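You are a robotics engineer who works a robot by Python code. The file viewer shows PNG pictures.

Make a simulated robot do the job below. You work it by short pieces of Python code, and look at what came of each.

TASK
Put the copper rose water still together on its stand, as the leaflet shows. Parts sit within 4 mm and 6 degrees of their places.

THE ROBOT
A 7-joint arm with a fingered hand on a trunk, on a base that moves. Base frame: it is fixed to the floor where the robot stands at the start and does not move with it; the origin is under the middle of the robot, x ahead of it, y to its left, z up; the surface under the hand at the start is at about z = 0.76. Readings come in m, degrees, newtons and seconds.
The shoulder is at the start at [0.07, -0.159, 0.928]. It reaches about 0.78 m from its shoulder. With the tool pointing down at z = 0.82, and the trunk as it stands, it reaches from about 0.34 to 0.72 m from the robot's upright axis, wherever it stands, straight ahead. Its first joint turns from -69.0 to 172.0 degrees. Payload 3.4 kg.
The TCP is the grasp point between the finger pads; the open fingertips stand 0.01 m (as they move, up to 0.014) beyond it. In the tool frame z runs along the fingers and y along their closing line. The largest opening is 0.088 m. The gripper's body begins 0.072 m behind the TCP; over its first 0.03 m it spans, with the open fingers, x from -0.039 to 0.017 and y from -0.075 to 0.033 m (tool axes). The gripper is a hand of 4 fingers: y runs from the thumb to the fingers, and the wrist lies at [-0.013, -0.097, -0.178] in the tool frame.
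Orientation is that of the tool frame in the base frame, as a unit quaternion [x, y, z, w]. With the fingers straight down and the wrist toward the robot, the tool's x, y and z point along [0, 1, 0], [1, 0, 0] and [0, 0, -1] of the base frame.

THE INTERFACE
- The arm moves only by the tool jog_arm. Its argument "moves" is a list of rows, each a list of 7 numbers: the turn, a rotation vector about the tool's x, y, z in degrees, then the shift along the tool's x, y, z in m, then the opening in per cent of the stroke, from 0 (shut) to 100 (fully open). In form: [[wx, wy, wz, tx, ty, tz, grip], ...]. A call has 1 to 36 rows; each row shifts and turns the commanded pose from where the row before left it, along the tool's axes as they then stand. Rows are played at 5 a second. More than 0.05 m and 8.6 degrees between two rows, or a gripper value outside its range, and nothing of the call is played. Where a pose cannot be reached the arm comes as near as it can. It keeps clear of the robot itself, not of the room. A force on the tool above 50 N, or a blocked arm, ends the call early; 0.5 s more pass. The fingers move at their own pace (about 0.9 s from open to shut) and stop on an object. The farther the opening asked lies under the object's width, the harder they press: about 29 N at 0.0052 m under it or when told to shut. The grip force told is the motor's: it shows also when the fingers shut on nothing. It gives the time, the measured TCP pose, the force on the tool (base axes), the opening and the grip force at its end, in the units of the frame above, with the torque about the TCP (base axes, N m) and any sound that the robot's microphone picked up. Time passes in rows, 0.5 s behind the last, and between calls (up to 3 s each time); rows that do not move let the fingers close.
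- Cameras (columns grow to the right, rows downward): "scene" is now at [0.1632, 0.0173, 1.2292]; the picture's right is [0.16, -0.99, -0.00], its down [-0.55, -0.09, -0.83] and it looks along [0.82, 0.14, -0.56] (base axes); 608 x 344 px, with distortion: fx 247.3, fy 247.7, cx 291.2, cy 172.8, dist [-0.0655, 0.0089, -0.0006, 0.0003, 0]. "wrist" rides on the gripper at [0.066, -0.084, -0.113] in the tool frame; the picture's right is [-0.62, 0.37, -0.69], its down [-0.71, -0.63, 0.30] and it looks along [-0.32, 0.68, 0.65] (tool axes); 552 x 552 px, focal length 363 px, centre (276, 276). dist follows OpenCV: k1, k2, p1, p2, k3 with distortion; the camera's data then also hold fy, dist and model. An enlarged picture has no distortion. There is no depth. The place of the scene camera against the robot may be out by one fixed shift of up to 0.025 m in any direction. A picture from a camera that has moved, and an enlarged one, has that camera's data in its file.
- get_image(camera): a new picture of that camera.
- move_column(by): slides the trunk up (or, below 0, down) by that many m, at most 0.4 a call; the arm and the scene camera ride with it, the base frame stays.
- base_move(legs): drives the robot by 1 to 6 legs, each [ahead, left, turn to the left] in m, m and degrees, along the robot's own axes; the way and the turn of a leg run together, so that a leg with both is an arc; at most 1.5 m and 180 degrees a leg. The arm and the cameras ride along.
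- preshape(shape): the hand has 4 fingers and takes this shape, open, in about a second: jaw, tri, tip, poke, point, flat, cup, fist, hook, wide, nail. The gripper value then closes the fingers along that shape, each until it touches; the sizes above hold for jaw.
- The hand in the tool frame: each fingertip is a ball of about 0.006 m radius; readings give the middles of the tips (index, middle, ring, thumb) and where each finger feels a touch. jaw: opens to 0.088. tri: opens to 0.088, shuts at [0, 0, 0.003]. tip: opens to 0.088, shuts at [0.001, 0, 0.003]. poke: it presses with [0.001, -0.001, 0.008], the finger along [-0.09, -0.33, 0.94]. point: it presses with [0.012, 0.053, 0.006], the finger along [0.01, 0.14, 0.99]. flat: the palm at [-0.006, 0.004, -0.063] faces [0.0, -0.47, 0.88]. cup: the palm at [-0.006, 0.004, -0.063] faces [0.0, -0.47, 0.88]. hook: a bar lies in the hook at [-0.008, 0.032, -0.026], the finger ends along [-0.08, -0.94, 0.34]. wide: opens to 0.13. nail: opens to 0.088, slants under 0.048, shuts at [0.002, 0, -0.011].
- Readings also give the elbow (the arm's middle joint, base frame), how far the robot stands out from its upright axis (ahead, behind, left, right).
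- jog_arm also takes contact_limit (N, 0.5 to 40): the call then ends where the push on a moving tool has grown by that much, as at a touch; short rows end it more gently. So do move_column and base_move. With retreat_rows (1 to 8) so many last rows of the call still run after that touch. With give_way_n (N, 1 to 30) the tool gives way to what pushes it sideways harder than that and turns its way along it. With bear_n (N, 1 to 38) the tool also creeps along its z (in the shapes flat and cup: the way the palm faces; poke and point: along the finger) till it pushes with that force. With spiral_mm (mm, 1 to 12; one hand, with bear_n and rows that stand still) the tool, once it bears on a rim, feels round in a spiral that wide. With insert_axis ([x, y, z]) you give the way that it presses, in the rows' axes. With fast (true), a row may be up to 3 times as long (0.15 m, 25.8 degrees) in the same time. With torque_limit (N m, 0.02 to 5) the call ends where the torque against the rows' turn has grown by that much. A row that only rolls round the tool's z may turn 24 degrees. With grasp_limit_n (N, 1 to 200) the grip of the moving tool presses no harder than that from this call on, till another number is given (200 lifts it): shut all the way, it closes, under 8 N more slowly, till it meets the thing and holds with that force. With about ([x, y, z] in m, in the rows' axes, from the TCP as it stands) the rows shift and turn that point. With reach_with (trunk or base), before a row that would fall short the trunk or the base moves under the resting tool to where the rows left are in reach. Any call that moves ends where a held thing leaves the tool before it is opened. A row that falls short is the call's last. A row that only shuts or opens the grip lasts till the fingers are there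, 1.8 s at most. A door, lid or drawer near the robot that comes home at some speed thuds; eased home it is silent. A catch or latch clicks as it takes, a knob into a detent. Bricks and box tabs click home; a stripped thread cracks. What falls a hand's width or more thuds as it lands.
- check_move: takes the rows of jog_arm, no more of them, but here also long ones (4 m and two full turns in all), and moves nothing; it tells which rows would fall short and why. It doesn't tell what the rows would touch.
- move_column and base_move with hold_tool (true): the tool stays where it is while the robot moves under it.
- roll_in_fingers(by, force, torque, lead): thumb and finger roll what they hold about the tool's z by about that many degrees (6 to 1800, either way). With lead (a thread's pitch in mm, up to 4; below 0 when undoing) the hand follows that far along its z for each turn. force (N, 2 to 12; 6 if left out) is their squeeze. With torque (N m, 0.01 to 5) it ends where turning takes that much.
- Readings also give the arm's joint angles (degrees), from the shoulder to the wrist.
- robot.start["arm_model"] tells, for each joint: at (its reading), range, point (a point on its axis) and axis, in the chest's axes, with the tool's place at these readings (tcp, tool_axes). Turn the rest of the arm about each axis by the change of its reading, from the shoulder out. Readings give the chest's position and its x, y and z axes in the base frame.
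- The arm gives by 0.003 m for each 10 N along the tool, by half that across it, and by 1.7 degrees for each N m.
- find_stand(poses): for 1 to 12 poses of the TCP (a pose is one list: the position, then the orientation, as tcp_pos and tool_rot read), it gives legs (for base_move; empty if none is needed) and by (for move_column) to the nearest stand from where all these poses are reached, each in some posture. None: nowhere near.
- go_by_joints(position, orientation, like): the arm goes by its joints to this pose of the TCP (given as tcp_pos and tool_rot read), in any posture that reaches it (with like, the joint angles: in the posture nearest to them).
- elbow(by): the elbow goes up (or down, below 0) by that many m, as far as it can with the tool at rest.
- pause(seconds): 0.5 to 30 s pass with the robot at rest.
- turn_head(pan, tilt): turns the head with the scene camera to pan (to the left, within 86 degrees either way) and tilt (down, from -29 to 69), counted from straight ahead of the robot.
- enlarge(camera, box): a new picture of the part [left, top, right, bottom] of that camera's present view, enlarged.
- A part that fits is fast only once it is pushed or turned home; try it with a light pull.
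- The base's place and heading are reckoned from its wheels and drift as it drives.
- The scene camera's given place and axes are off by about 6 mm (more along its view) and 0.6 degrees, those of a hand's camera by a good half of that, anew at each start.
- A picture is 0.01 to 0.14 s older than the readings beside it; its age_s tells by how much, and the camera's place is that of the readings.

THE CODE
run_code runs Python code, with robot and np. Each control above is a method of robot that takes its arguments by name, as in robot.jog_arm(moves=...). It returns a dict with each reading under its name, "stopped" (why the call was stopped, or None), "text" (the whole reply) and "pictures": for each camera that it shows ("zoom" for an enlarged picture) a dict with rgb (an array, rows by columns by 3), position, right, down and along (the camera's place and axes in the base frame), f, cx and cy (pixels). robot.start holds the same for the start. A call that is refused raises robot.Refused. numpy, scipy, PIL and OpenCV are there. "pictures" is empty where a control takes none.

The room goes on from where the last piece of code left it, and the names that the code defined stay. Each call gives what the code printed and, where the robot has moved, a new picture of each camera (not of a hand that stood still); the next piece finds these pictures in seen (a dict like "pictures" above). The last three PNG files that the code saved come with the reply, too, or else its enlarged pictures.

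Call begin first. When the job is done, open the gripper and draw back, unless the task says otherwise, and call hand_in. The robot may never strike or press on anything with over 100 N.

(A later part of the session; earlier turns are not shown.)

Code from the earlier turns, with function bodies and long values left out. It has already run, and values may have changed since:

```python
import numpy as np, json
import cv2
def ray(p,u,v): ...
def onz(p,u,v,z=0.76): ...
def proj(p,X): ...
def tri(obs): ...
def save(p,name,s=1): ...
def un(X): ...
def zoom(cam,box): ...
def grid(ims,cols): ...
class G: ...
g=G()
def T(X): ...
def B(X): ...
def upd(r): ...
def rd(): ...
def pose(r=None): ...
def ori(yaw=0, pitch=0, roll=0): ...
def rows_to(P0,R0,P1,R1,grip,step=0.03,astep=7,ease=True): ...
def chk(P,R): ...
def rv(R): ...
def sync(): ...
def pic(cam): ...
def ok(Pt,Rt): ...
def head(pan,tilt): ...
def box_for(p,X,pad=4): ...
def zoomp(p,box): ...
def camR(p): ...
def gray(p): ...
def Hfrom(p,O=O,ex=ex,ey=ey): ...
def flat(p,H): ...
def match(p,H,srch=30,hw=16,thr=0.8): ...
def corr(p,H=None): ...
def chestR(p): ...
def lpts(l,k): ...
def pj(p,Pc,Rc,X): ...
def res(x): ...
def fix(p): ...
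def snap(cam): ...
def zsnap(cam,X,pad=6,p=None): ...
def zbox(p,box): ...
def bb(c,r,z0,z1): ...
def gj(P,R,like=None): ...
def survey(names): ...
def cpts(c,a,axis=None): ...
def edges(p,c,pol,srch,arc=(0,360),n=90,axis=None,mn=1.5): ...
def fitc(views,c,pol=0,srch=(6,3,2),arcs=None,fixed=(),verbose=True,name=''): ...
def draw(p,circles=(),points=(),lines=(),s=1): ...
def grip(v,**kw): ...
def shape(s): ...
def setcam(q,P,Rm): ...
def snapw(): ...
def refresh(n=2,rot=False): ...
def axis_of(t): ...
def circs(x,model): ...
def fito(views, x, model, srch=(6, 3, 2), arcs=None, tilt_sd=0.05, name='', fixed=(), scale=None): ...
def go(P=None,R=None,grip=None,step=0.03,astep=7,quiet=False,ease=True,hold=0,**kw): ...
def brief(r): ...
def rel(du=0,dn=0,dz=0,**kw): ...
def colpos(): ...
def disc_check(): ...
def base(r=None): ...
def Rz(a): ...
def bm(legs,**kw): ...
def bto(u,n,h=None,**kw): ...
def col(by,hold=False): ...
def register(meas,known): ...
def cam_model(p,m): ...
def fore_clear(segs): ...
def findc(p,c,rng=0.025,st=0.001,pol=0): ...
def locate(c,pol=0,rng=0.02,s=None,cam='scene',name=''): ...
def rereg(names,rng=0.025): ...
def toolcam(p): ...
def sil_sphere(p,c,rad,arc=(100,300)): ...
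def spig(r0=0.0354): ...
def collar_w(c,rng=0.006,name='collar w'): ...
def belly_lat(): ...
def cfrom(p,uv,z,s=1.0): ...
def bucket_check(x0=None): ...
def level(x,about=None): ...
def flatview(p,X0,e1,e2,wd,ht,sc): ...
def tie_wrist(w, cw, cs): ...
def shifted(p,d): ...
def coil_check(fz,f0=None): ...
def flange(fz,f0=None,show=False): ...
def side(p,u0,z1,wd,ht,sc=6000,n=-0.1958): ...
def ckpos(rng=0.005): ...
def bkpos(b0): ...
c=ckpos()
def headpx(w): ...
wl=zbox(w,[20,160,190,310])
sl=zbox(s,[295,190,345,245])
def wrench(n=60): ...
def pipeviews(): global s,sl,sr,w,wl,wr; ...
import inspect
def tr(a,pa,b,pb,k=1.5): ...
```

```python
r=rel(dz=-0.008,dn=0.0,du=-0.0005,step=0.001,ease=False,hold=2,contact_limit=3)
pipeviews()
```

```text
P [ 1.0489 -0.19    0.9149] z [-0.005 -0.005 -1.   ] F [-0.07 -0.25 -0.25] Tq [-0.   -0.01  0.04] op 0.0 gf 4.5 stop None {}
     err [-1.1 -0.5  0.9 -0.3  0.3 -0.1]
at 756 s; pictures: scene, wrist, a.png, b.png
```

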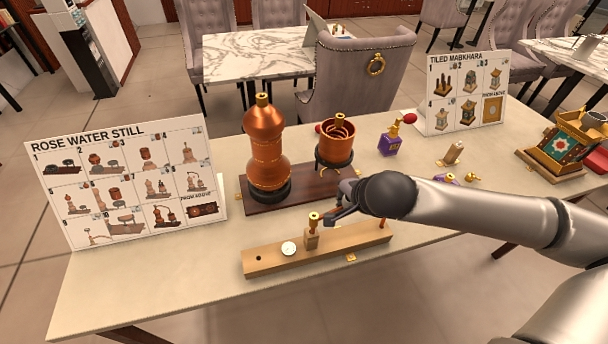

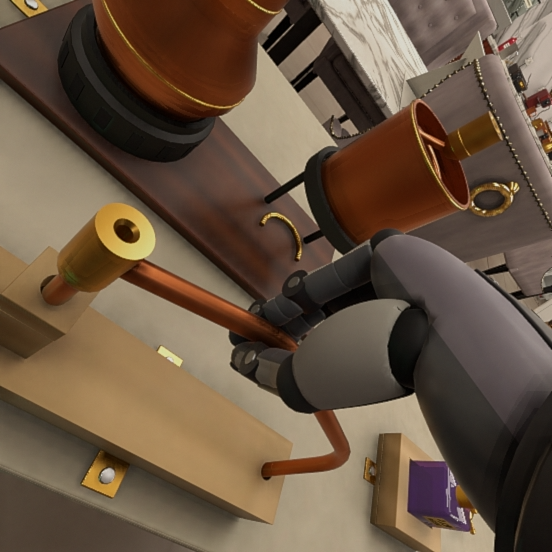

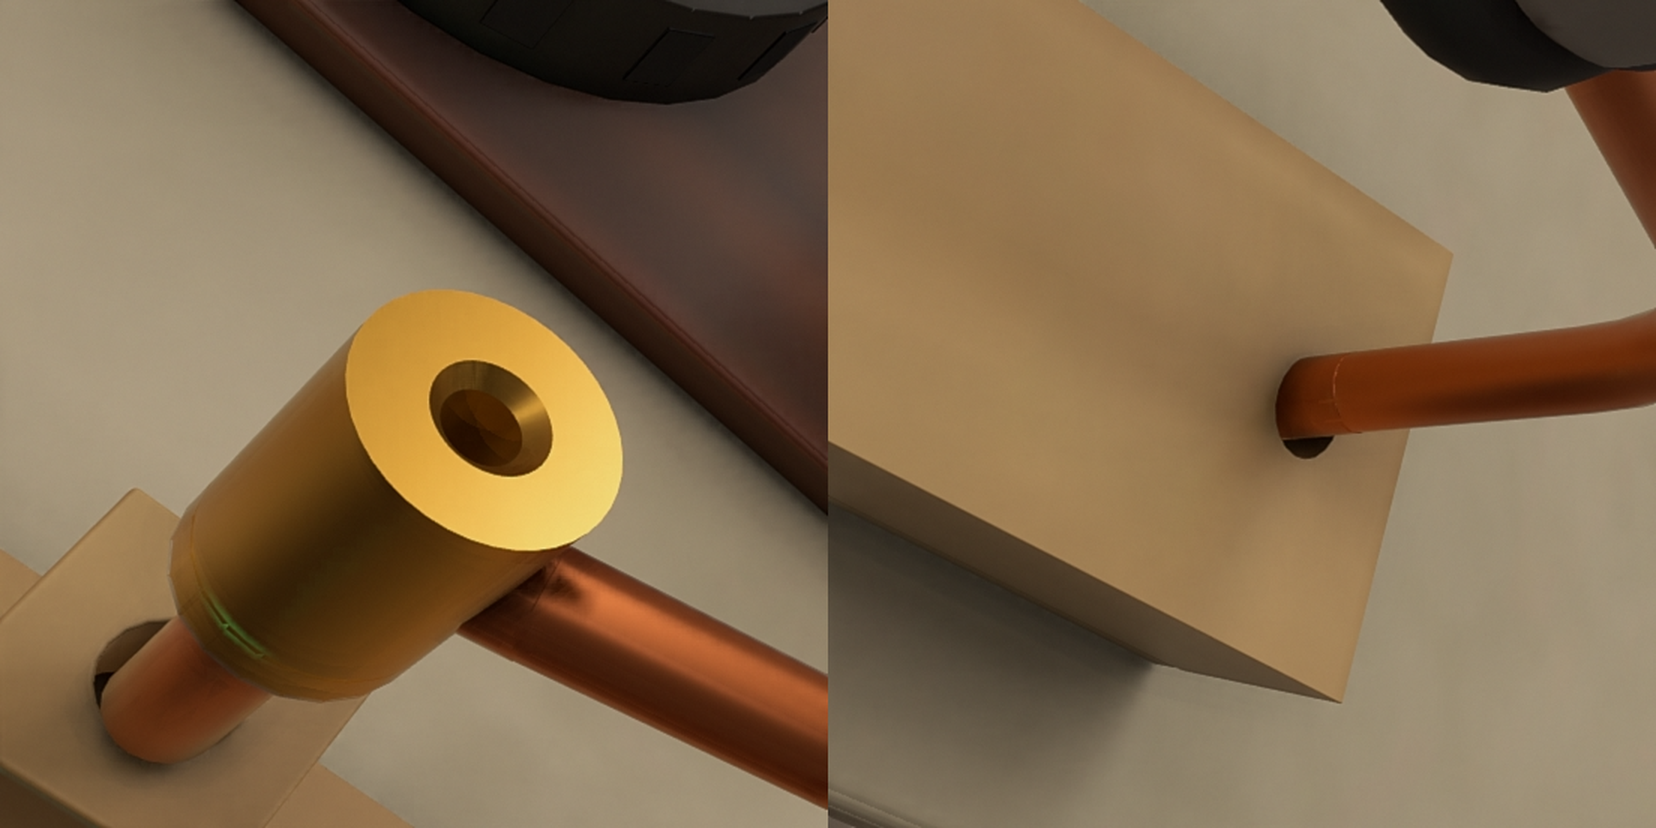

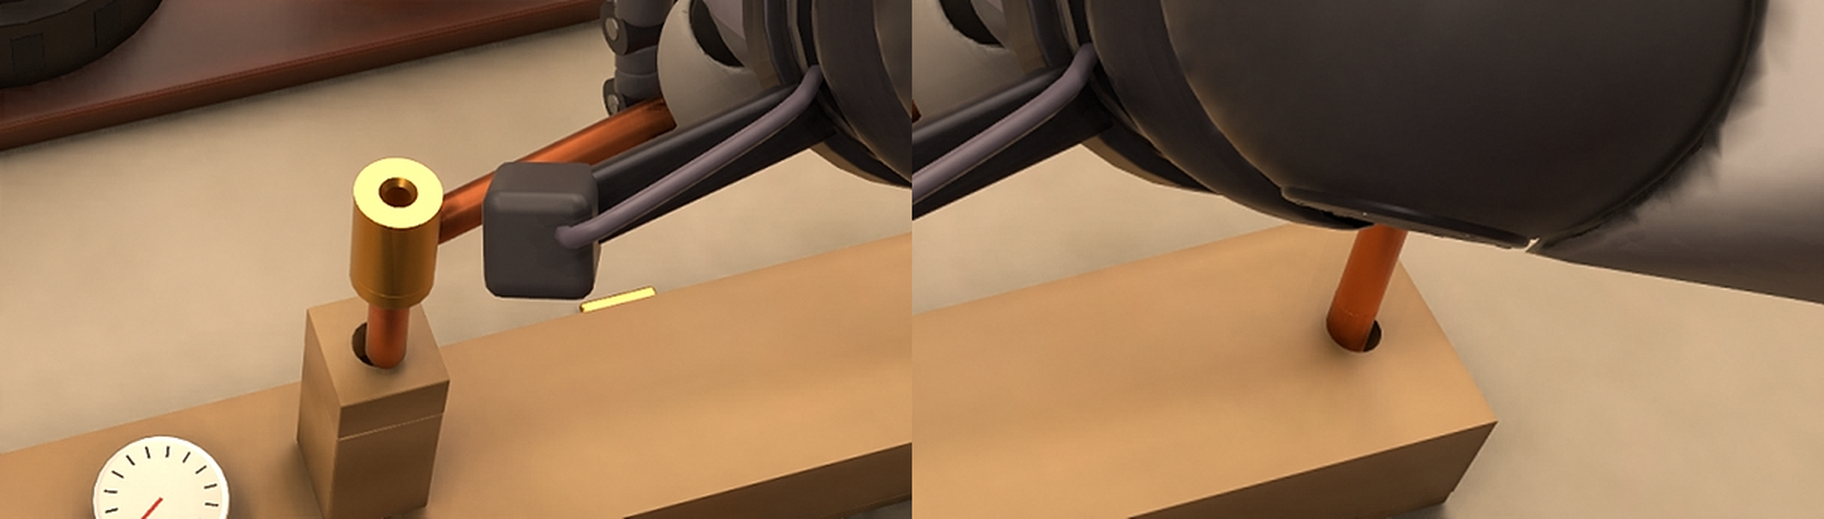

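```python
print('head',tr(wl,(487,419),sl,(398,192)))
print('ltip',tr(wl,(162,708),sl,(386,350)))
print('lhole',tr(wl,(165,685),sl,(377,344)))
r=rel(dz=0.004,step=0.001,ease=False,hold=0,contact_limit=4,quiet=True)
r=go(g.cmd[0]+[0,0.0015,0],ori(-11),step=0.001,astep=1,ease=False,hold=2,contact_limit=4)
pipeviews()
```

```text
head (array([ 0.9809, -0.189 ,  0.9195]), array([0.0003, 0.0003]))
ltip (array([ 0.9797, -0.1975,  0.8625]), array([0.0005, 0.0005]))
lhole (array([ 0.9786, -0.1946,  0.8607]), array([0.0007, 0.0007]))
  P [ 1.0485 -0.1888  0.9176] z [ 0.001 -0.004 -1.   ] F [ 0.32  0.06 -1.52] Tq [-0.04  0.01  0.  ] op 0.0 gf 5.1 stop None {}
     err [-1.5 -0.8 -0.4 -0.2 -0.1  0.4]
at 758 s; pictures: scene, wrist, a.png, b.png
```

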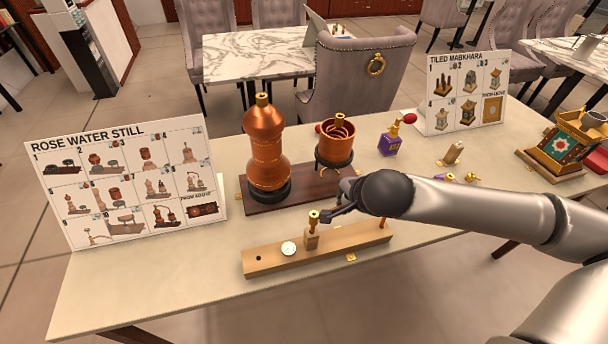

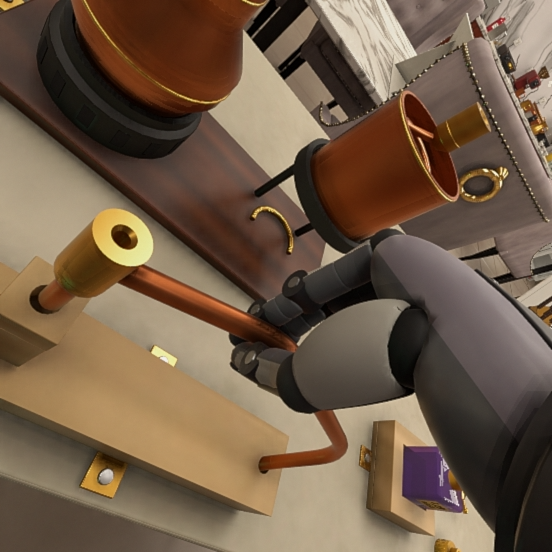

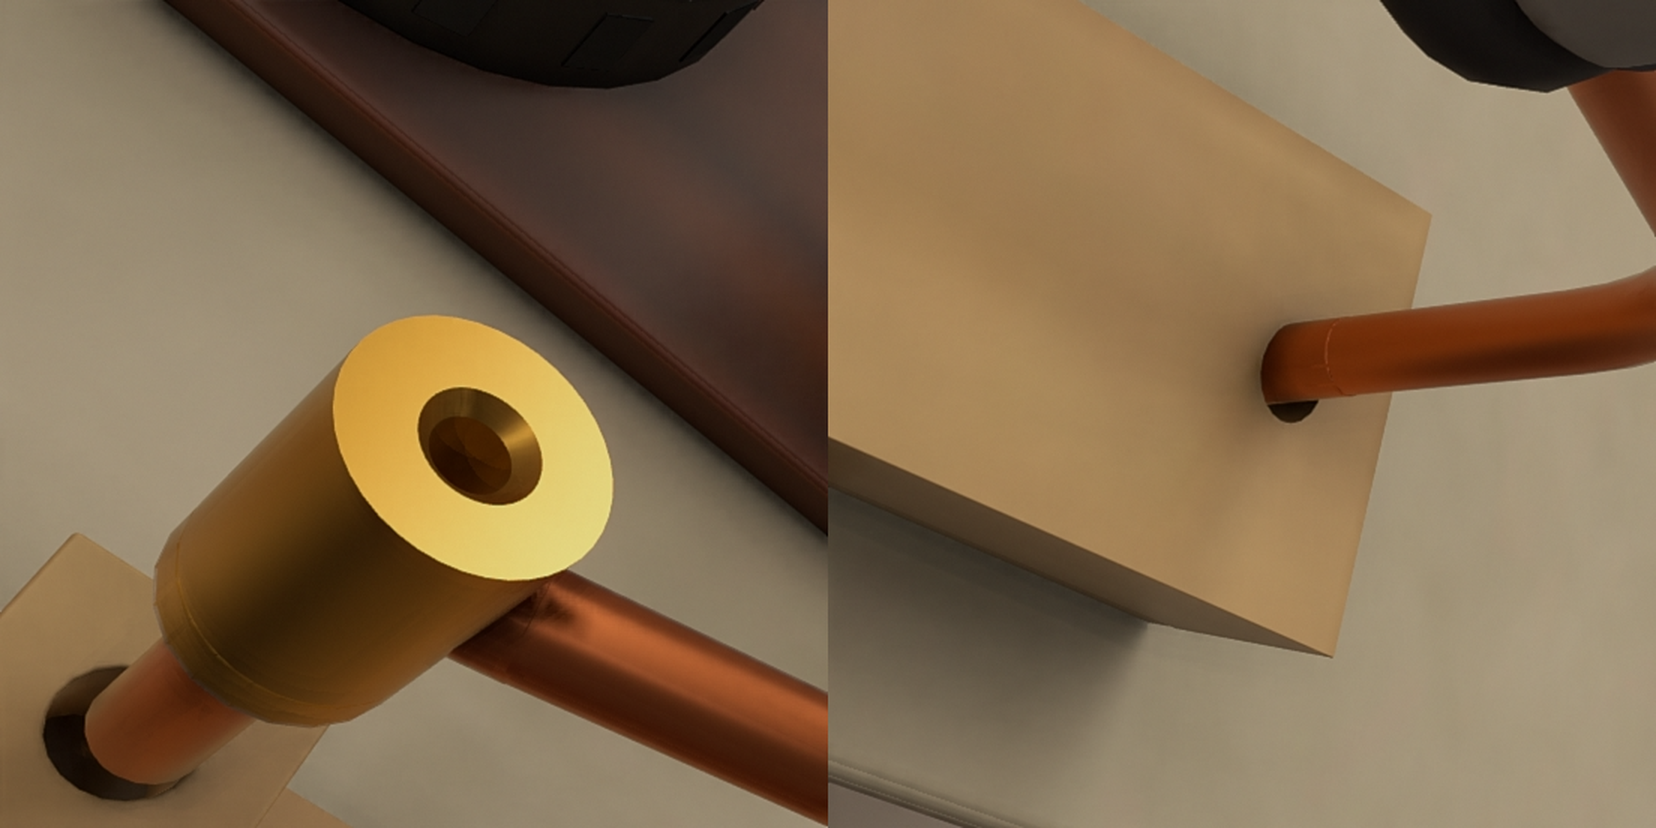

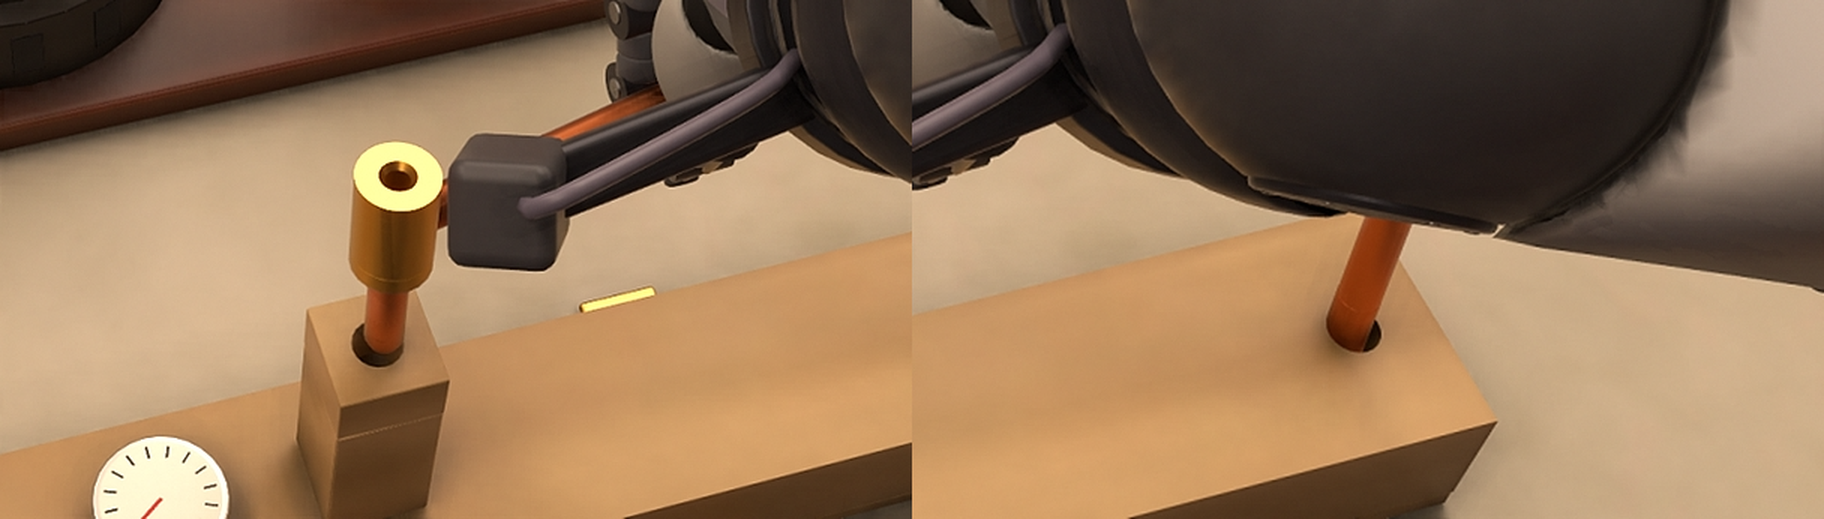

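```python
print('head',tr(wl,(477,447),sl,(398,176)))
print('ltip',tr(wl,(143,730),sl,(384,336)))
print('lhole',tr(wl,(118,733),sl,(377,344)))
r=rel(dn=0.0015,du=-0.0005,step=0.001,ease=False,hold=0,contact_limit=4,quiet=True)
r=rel(dz=-0.007,step=0.001,ease=False,hold=2,contact_limit=4)
pipeviews()
```

```text
head (array([ 0.9815, -0.1867,  0.9232]), array([0.0001, 0.0001]))
ltip (array([ 0.9794, -0.1952,  0.8663]), array([0.0001, 0.0001]))
lhole (array([ 0.978 , -0.1951,  0.8627]), array([0.0003, 0.0003]))
  P [ 1.0483 -0.1878  0.9111] z [ 0.001 -0.004 -1.   ] F [ 0.55 -0.27 -1.24] Tq [-0.02  0.02  0.01] op 0.0 gf 5.6 stop None {}
     err [-1.2 -1.3  0.1 -0.2 -0.1  0.4]
at 761 s; pictures: scene, wrist, a.png, b.png
```

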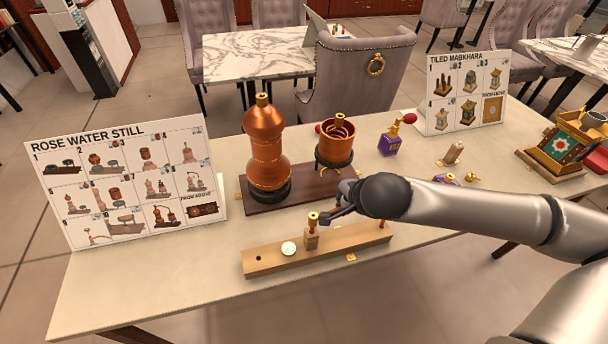

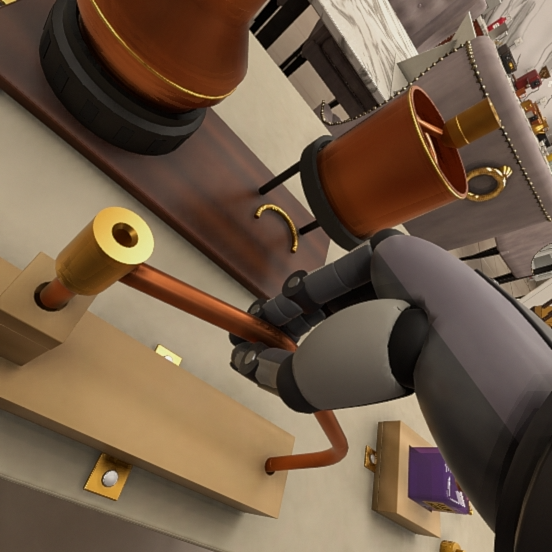

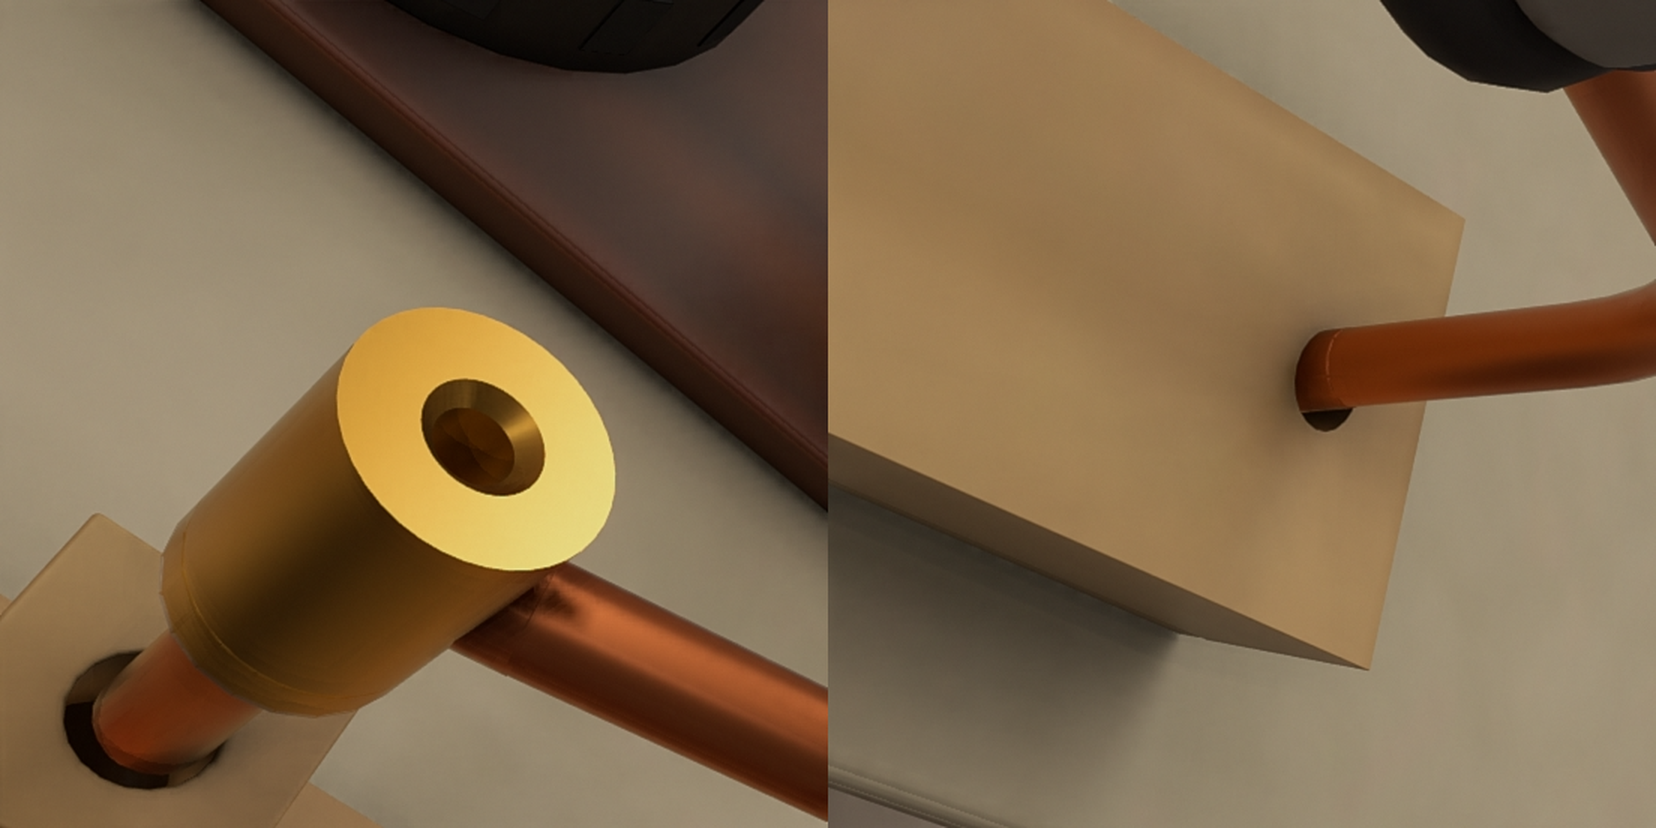

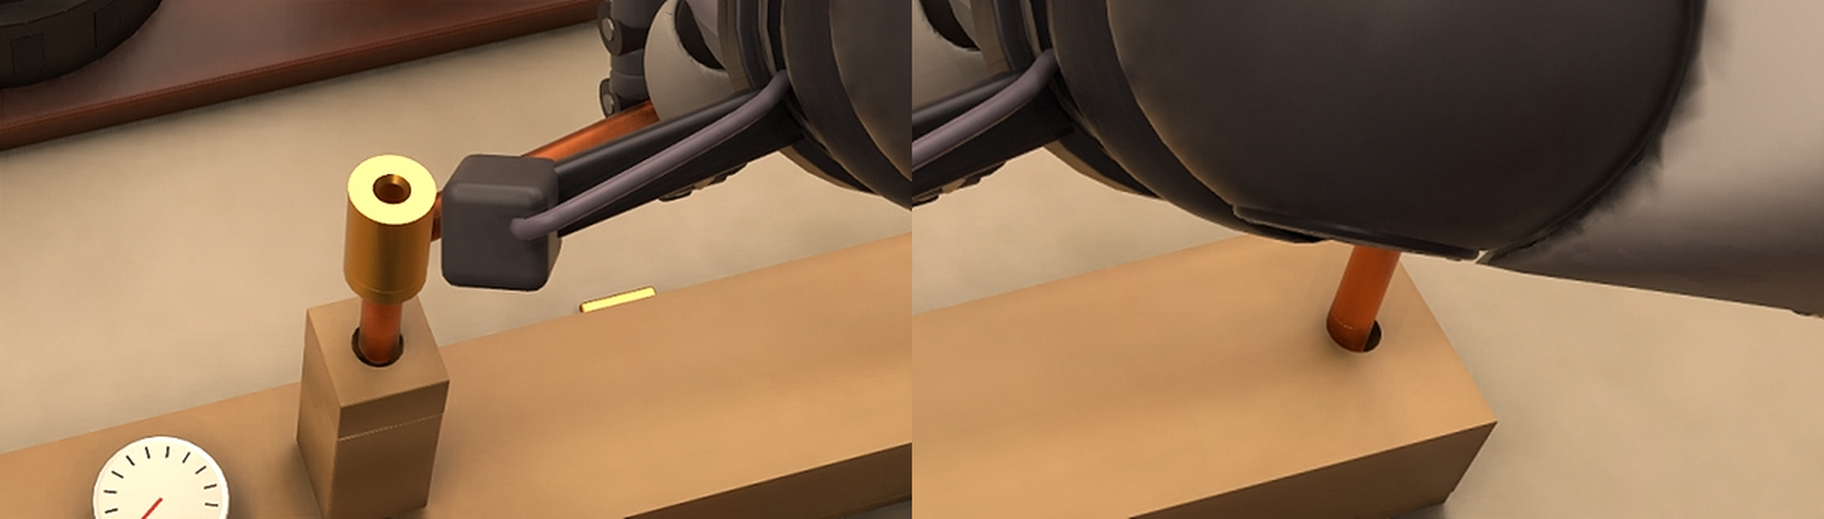

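```python
r=rel(dz=-0.004,dn=-0.002,step=0.001,ease=False,hold=0,contact_limit=4,quiet=True)
r=go([1.0495,-0.194,0.899],ori(-8),step=0.001,astep=1,ease=False,hold=3,contact_limit=4)
pipeviews()
```

```text
P [ 1.0479 -0.194   0.8979] z [-0.005 -0.003 -1.   ] F [ 0.22 -0.16 -0.05] Tq [-0.03  0.03 -0.01] op 0.0 gf 5.0 stop None {}
     err [-1.6 -0.  -1.1 -0.2  0.3 -0.2]
at 765 s; pictures: scene, wrist, a.png, b.png
```

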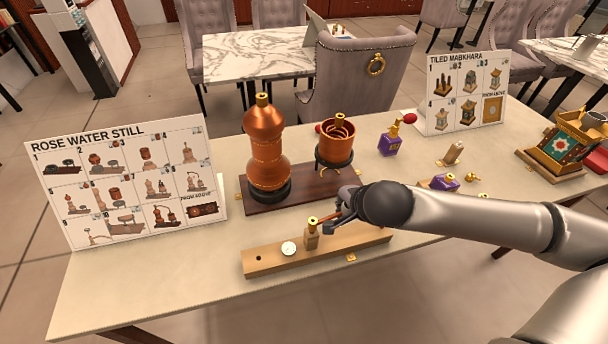

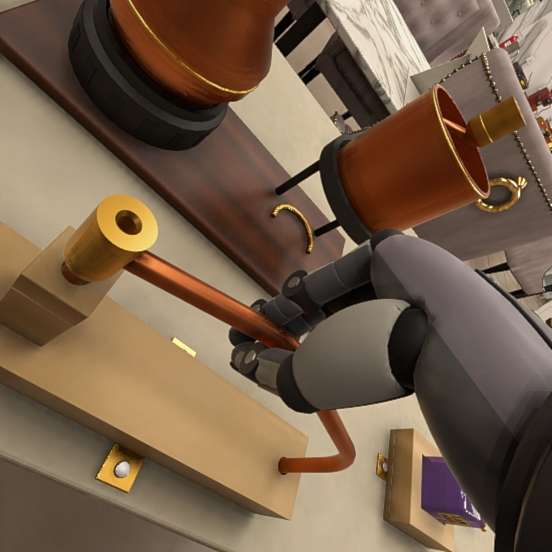

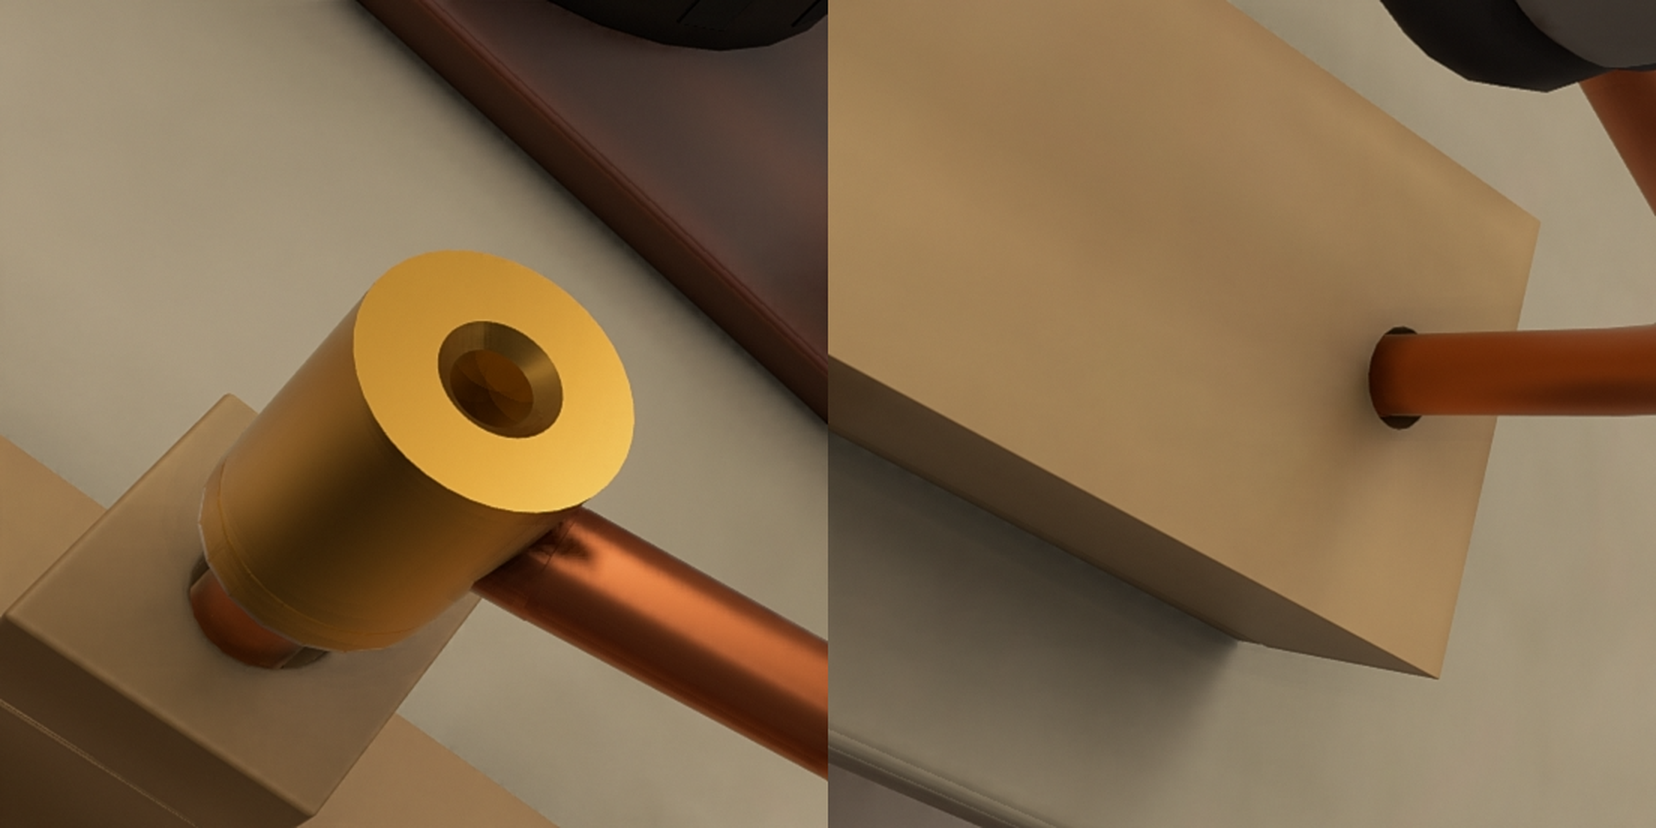

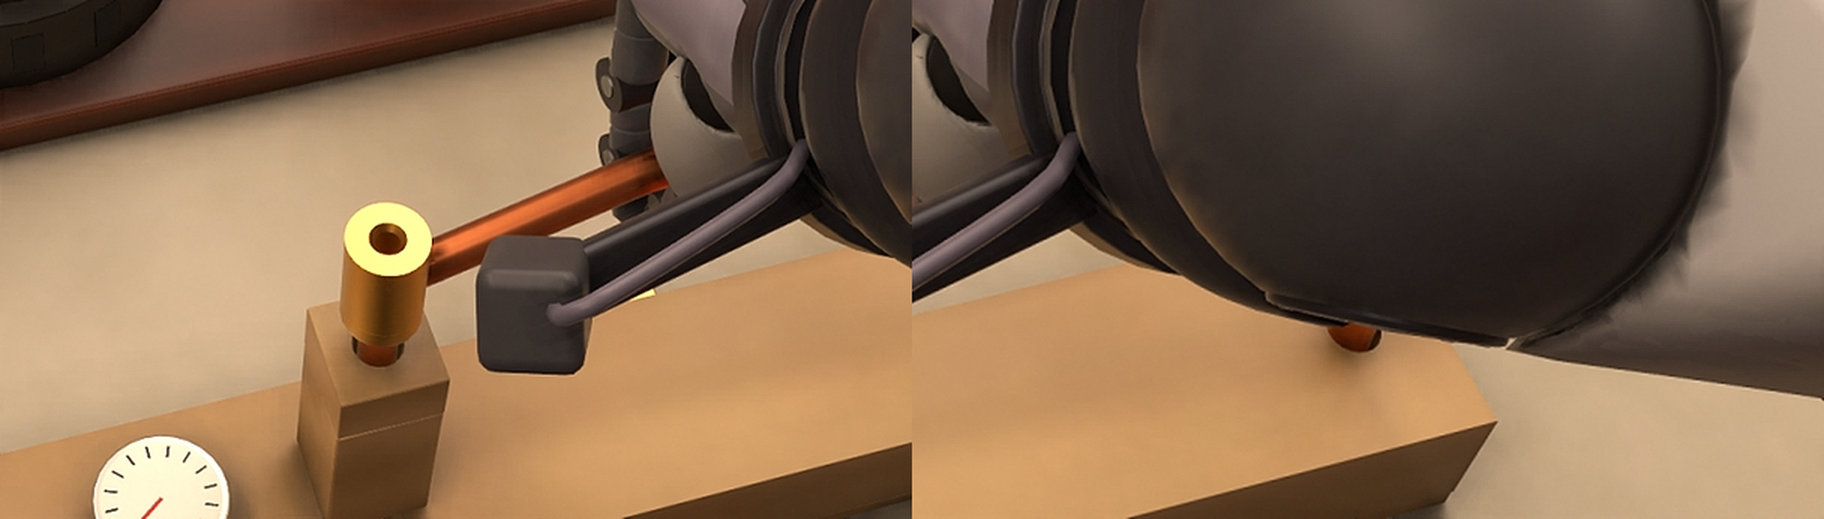

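```python
r=go(grip=20,hold=1,quiet=True); r=go(grip=40,hold=3)
r=rel(dz=0.04,step=0.008)
for P in [(1.075,-0.1958,0.904),(1.075,-0.1958,0.98),(1.075,-0.1958,1.10),(1.05,-0.1,1.17),(1.0195,0.034,1.17),(1.0195,0.034,1.11)]:
    print(P,ok(P,ori(0,0,22)),g.chk[:300] if not ok(P,ori(0,0,22)) else '')
print(base(), rd().keys())
```

```text
P [ 1.0479 -0.194   0.8979] z [-0.005 -0.003 -1.   ] F [-0.03 -0.3   0.26] Tq [0. 0. 0.] op 0.0344 gf 0.0 stop None {}
     err [-1.6 -0.  -1.1 -0.2  0.3 -0.2]
  P [ 1.0476 -0.1945  0.9385] z [-0.005 -0.003 -1.   ] F [-0.11 -0.59  0.1 ] Tq [ 0.01 -0.    0.01] op 0.0344 gf 0.2 stop None {}
     err [-1.9 -0.5 -0.5 -0.2  0.3 -0.2]
(1.075, -0.1958, 0.904) True 
(1.075, -0.1958, 0.98) True 
(1.075, -0.1958, 1.1) True 
(1.05, -0.1, 1.17) True 
(1.0195, 0.034, 1.17) True 
(1.0195, 0.034, 1.11) True 
[ 0.8462 -0.6079 89.8226] dict_keys(['stopped', 'text', 't', 'tcp_pos', 'tool_rot', 'force', 'mean force', 'ft_torque', 'opening', 'grasp_force', 'shape', 'fingertips', 'joint angles', 'elbow', 'trunk travel left (down, up)', 'robot x, y, heading', 'stands out', 'chest position', 'chest axes', 'head pan, tilt', 'pictures'])
at 770 s; pictures: scene, wrist
```

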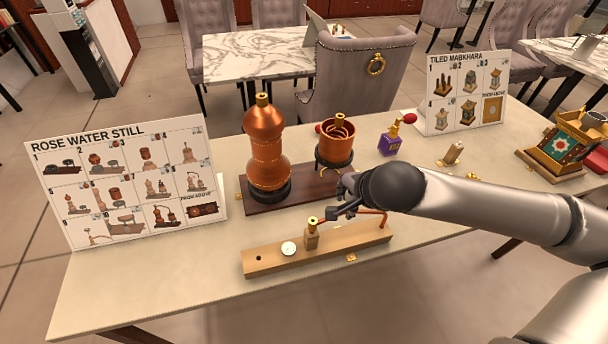

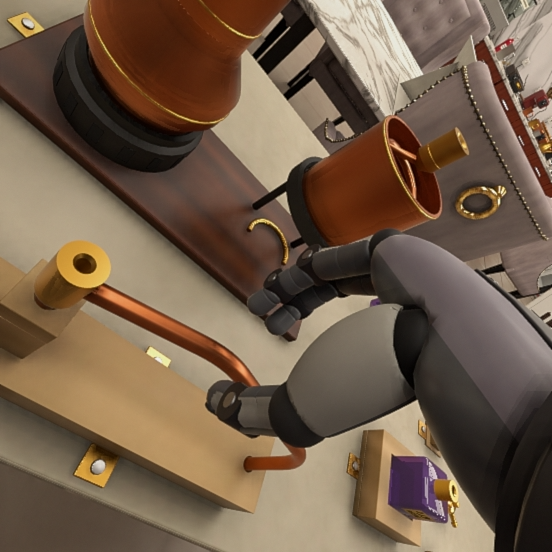

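```python
refresh(2)
Rg=ori(0,0,22)
Pc=np.array([1.075,-0.1958,0.902])
r=go(Pc-Rg[:,2]*0.04,Rg,step=0.008,astep=4,hold=2)
print(r['fingertips'])
w=snapw(); s=snap('scene')
zw=zsnap('wrist',bb((1.06,-0.1958),0.03,0.88,0.92),10,w); zs=zsnap('scene',bb((1.06,-0.1958),0.03,0.88,0.92),4,s)
save(np.vstack([side(zw,1.02,0.93,0.12,0.06,7000),side(zs,1.02,0.93,0.12,0.06,7000)]),'a.png',1)
save(grid([zw['rgb'],cv2.resize(zs['rgb'],(552,552))],2),'b.png',1)
```

```text
P [ 1.091  -0.1956  0.9394] z [-0.376  0.    -0.926] F [ 0.15 -0.28 -0.29] Tq [-0.02 -0.05  0.01] op 0.0344 gf 0.1 stop None {}
     err [ 1.   0.2  0.3 -0.1  0.1 -0.3]
[[0.0072, 0.0225, 0.0042], [-0.0065, 0.0229, 0.0027], [-0.0217, -0.006, -0.0471], [0.0002, -0.0244, 0.0024]]
at 772 s; pictures: scene, wrist, a.png, b.png
```

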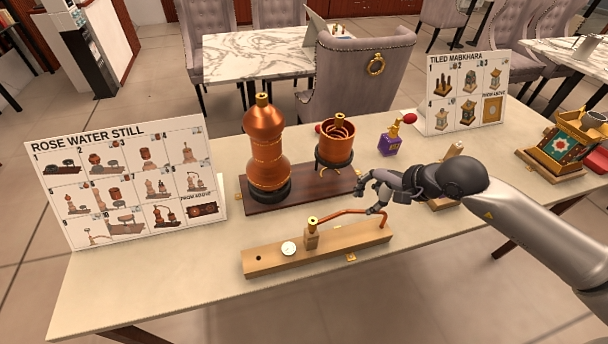

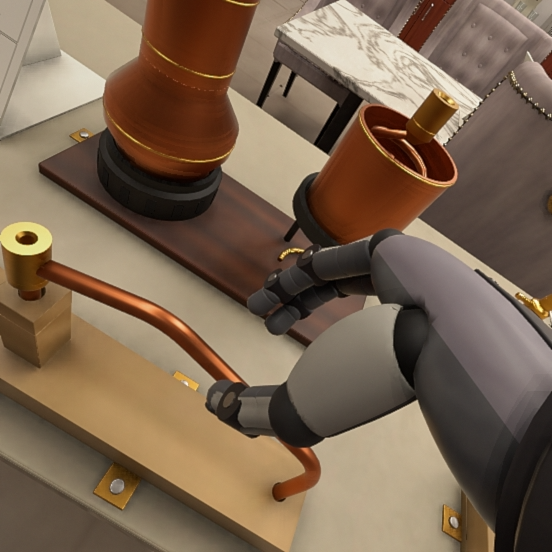

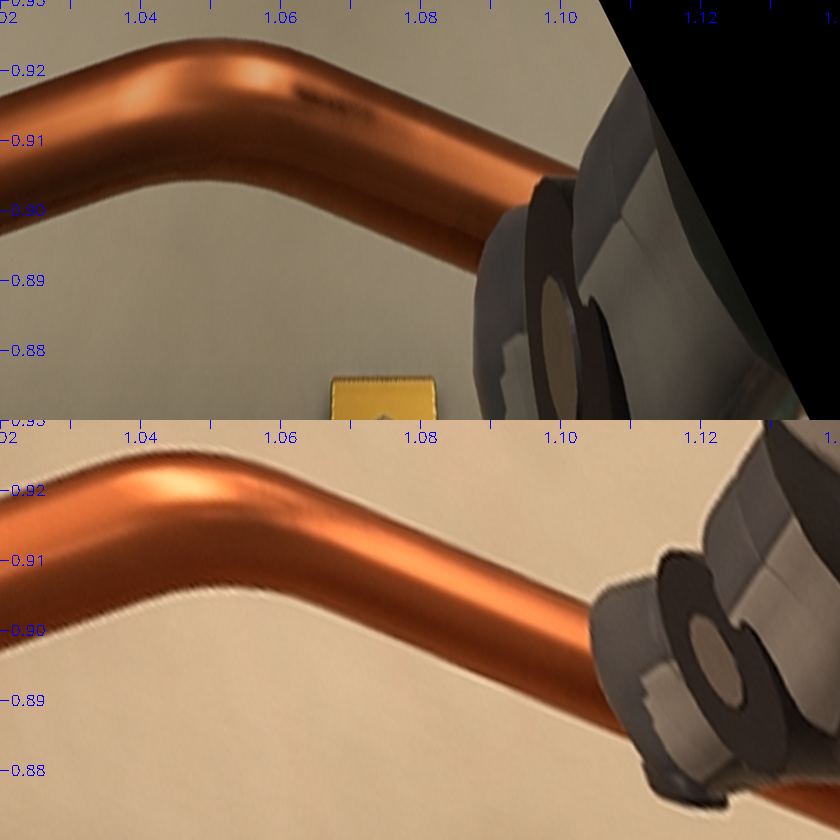

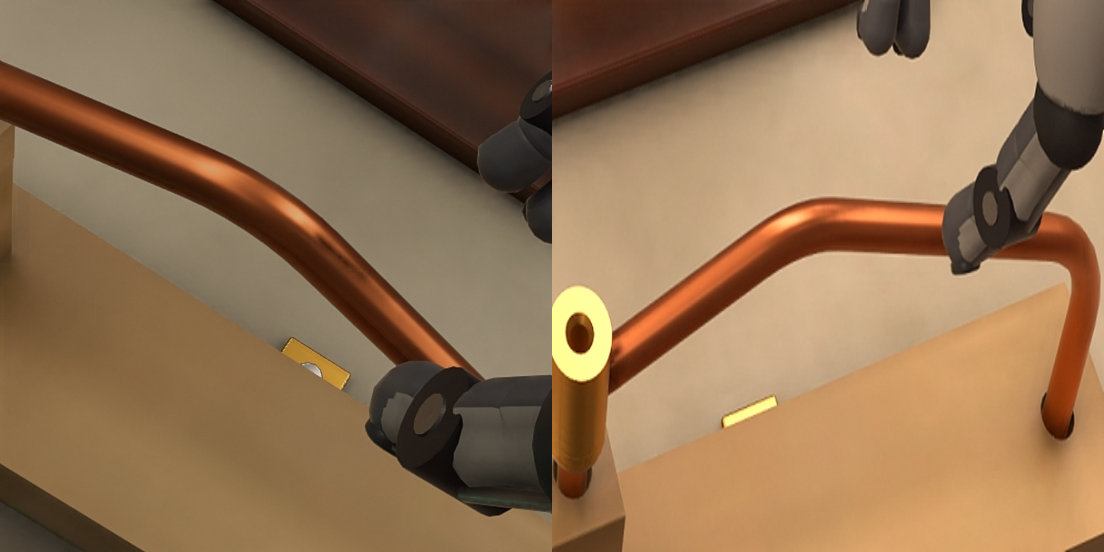

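```python
Pc=np.array([1.075,-0.1945,0.903])
r=go(Pc-Rg[:,2]*0.0065,Rg,grip=25,step=0.004,hold=2,contact_limit=3)
print(r['fingertips'])
def gview():
    global w,s,zw,zs
    w=snapw(); s=snap('scene')
    zw=zbox(w,[205,270,325,390]); zs=zsnap('scene',bb(g.cmd[0][:2],0.02,g.cmd[0][2]-0.02,g.cmd[0][2]+0.02),3,s)
    save(grid([zw['rgb'],cv2.resize(zs['rgb'],(int(552*zs['rgb'].shape[1]/zs['rgb'].shape[0]),552))[:,:552]],2),'c.png',1.4)
gview()
```

```text
P [ 1.0779 -0.1964  0.9084] z [-0.375 -0.002 -0.927] F [-0.04  0.27 -0.16] Tq [-0.02  0.    0.  ] op 0.0208 gf 0.1 stop None {}
     err [ 0.4 -1.9 -0.6 -0.2  0.  -0.3]
[[0.0074, 0.0172, 0.0031], [-0.0067, 0.0173, 0.0035], [-0.0213, -0.0057, -0.0462], [-0.0002, -0.0171, 0.0027]]
at 775 s; pictures: scene, wrist, c.png
```

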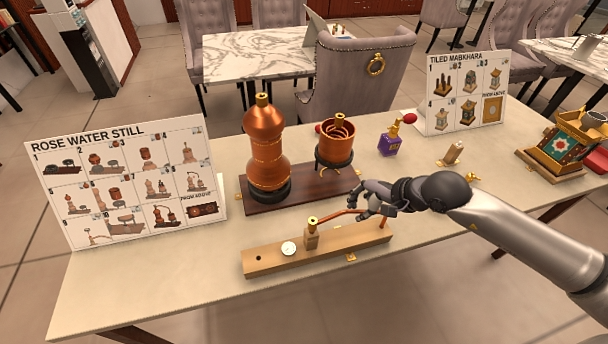

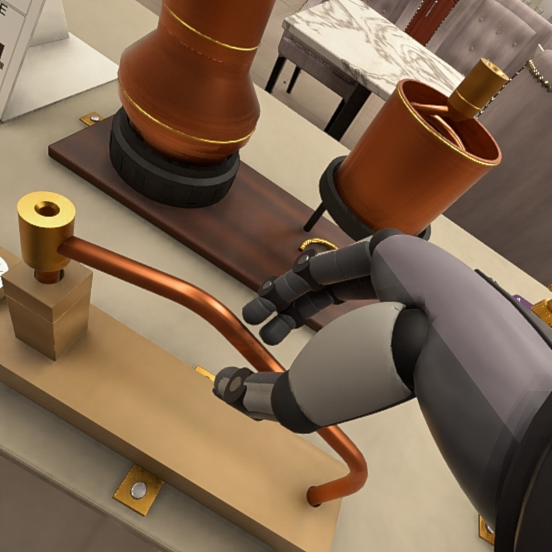

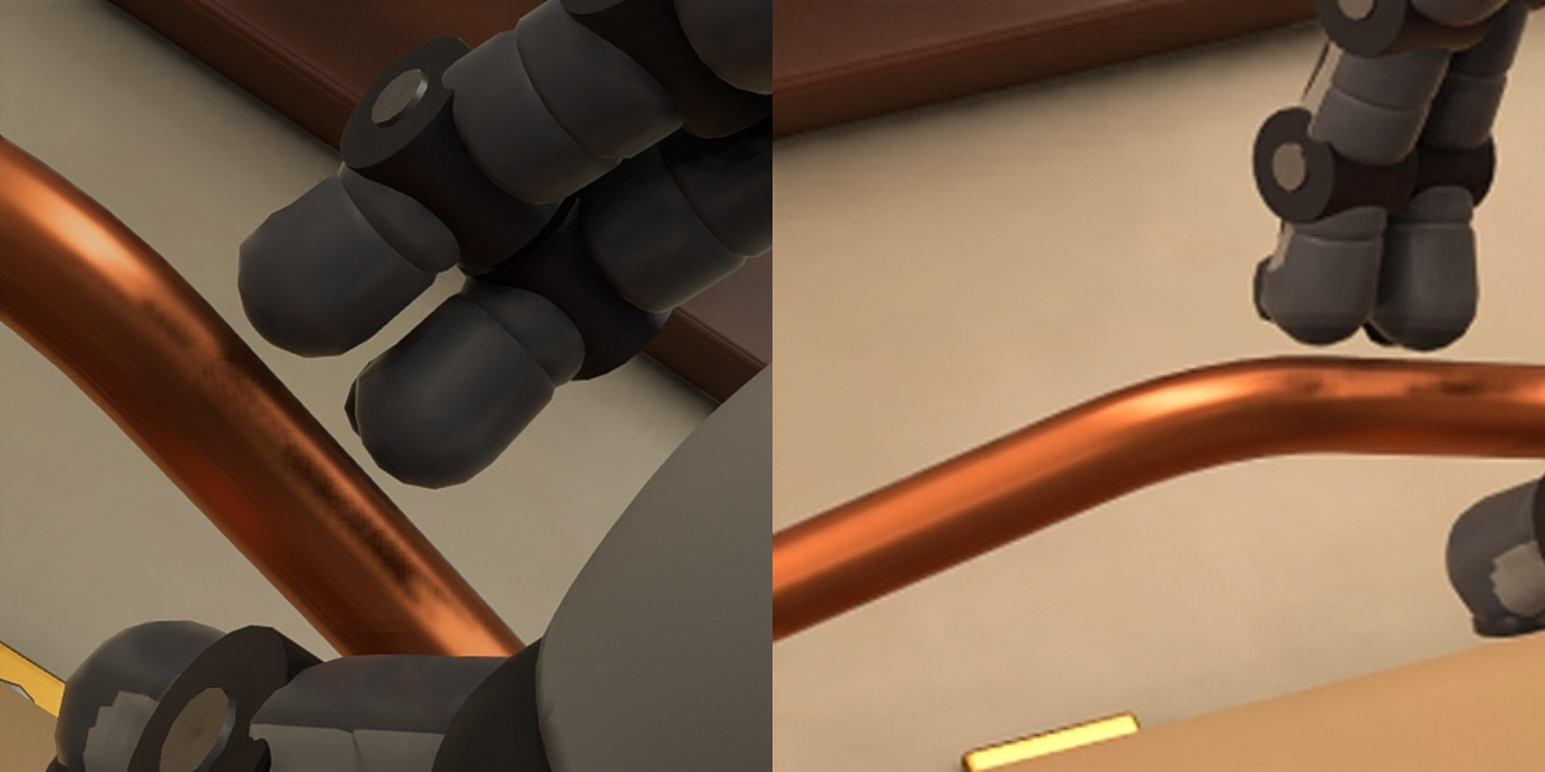

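```python
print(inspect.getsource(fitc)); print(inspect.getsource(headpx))
def tubeplane(p,e1,e2,k=1.4,off=0):
    # e1,e2: two centre-line pixels
    o,d1=ray(p,(e1[0]-off)/k,e1[1]/k); o,d2=ray(p,(e2[0]-off)/k,e2[1]/k); n=np.cross(d1,d2); return o,n/np.linalg.norm(n)
P,R=g.cmd
o,n=tubeplane(zw,(160,365),(400,610))
for y in [-0.002,0,0.002,0.004]:
    # tool z of tube at x=0,y
    a=P+R[:,1]*y; z=-((a-o)@n)/(R[:,2]@n); print('wrist',y,z)
zh=zbox(w,[10,180,90,260]); zh2=zsnap('scene',bb((0.978,-0.195),0.014,0.895,0.915),2,s)
c=fitc([zh,zh2],(0.978,-0.194,0.9095,0.010),-1,8); print(c)
save(grid([zh['rgb'],cv2.resize(zh2['rgb'],(552,552))],2),'a.png',1)
```

```text
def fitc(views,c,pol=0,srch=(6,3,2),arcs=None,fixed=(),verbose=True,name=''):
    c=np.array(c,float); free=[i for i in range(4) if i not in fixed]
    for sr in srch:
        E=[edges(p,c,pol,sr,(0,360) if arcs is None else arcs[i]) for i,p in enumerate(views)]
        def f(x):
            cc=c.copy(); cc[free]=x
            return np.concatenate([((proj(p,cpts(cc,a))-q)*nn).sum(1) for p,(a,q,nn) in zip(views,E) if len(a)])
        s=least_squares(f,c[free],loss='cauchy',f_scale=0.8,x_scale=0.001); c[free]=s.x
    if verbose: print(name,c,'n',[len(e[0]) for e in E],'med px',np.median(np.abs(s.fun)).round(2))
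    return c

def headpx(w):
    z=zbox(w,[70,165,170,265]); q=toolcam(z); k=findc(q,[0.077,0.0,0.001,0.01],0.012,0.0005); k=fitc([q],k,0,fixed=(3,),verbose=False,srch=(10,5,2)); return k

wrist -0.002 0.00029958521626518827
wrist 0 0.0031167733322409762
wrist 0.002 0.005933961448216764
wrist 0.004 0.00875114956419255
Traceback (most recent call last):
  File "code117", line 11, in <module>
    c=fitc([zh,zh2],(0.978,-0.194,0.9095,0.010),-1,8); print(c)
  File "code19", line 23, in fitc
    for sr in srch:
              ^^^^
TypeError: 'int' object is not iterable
at 775 s; pictures: 1156_zoom.png, 1157_zoom.png
```

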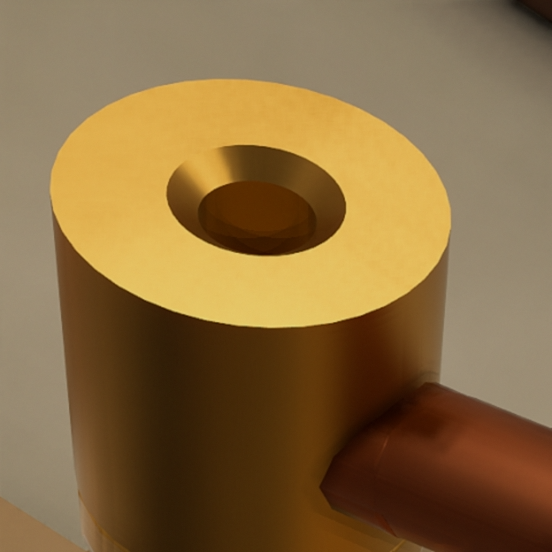

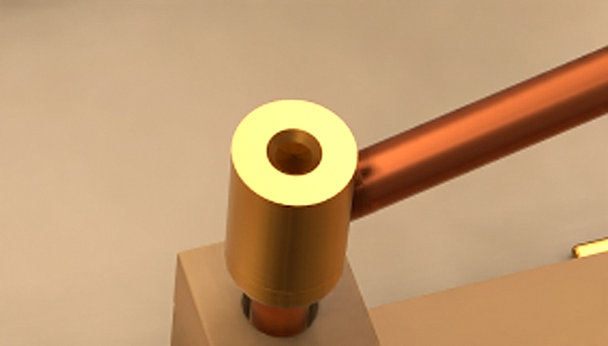

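```python
X,e=tri([(zh,256,200),(zh2,294,151)]); print(X,e)
c=fitc([zh,zh2],np.r_[X,0.010],0,(8,4,2)); 
c=fitc([zh],np.r_[X,0.010],0,(8,4,2),fixed=(3,)); 
print(g.cmd[0],pose()[0],np.mean(g.errs[-2:],0))
print(onz(zh,256,200,0.9095),onz(zh2,294,151,0.9095))
```

```text
[ 0.9767 -0.1959  0.9126] [0.0001 0.0001]
 [ 0.9767 -0.1959  0.9125  0.0099] n [57, 90] med px 0.38
 [ 0.9747 -0.1938  0.9092  0.01  ] n [58] med px 1.19
[ 1.0774 -0.1945  0.909 ] [ 1.0779 -0.1964  0.9084] [ 0.7371 -0.8409 -0.157  -0.1739  0.0607 -0.2766]
[ 0.9748 -0.1941  0.9095] [ 0.9775 -0.194   0.9095]
at 775 s; pictures: none, as the robot has not moved
```

```python
r=rel(dn=0.0005,hold=1,quiet=True)
r=grip(0,grasp_limit_n=3); r=go(hold=3); print(r['fingertips'], r['text'][-400:])
gview()
```

```text
P [ 1.0788 -0.1946  0.9099] z [-0.375 -0.    -0.927] F [ 0.29 -0.05  0.39] Tq [-0.02  0.02  0.02] op 0.0003 gf 3.2 stop None {}
     err [ 1.4 -0.6  0.9 -0.1 -0.  -0.2]
[[0.0084, 0.0088, 0.0035], [-0.0069, 0.0092, 0.0045], [-0.0212, -0.0058, -0.0495], [-0.0005, -0.0099, 0.0037]] , 49.8, -138.6]
elbow: [1.3929, -0.2884, 1.0631]
joints allow a turn about the tool's z of: [330.0, -10.0]
trunk travel left (down, up): [-0.71, 0.13]
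robot x, y, heading: [0.9705, -0.4211, 100.3]
stands out: [0.456, 0.252, 0.261, 0.507]
chest position: [0.9717, -0.4207, 1.0883]
chest axes: [[-0.1777, 0.9841, 0.0002], [-0.9841, -0.1777, 0.0017], [0.0017, 0.0001, 1.0]]
head pan, tilt: [-14.9, 47.1]
at 778 s; pictures: scene, wrist, c.png
```

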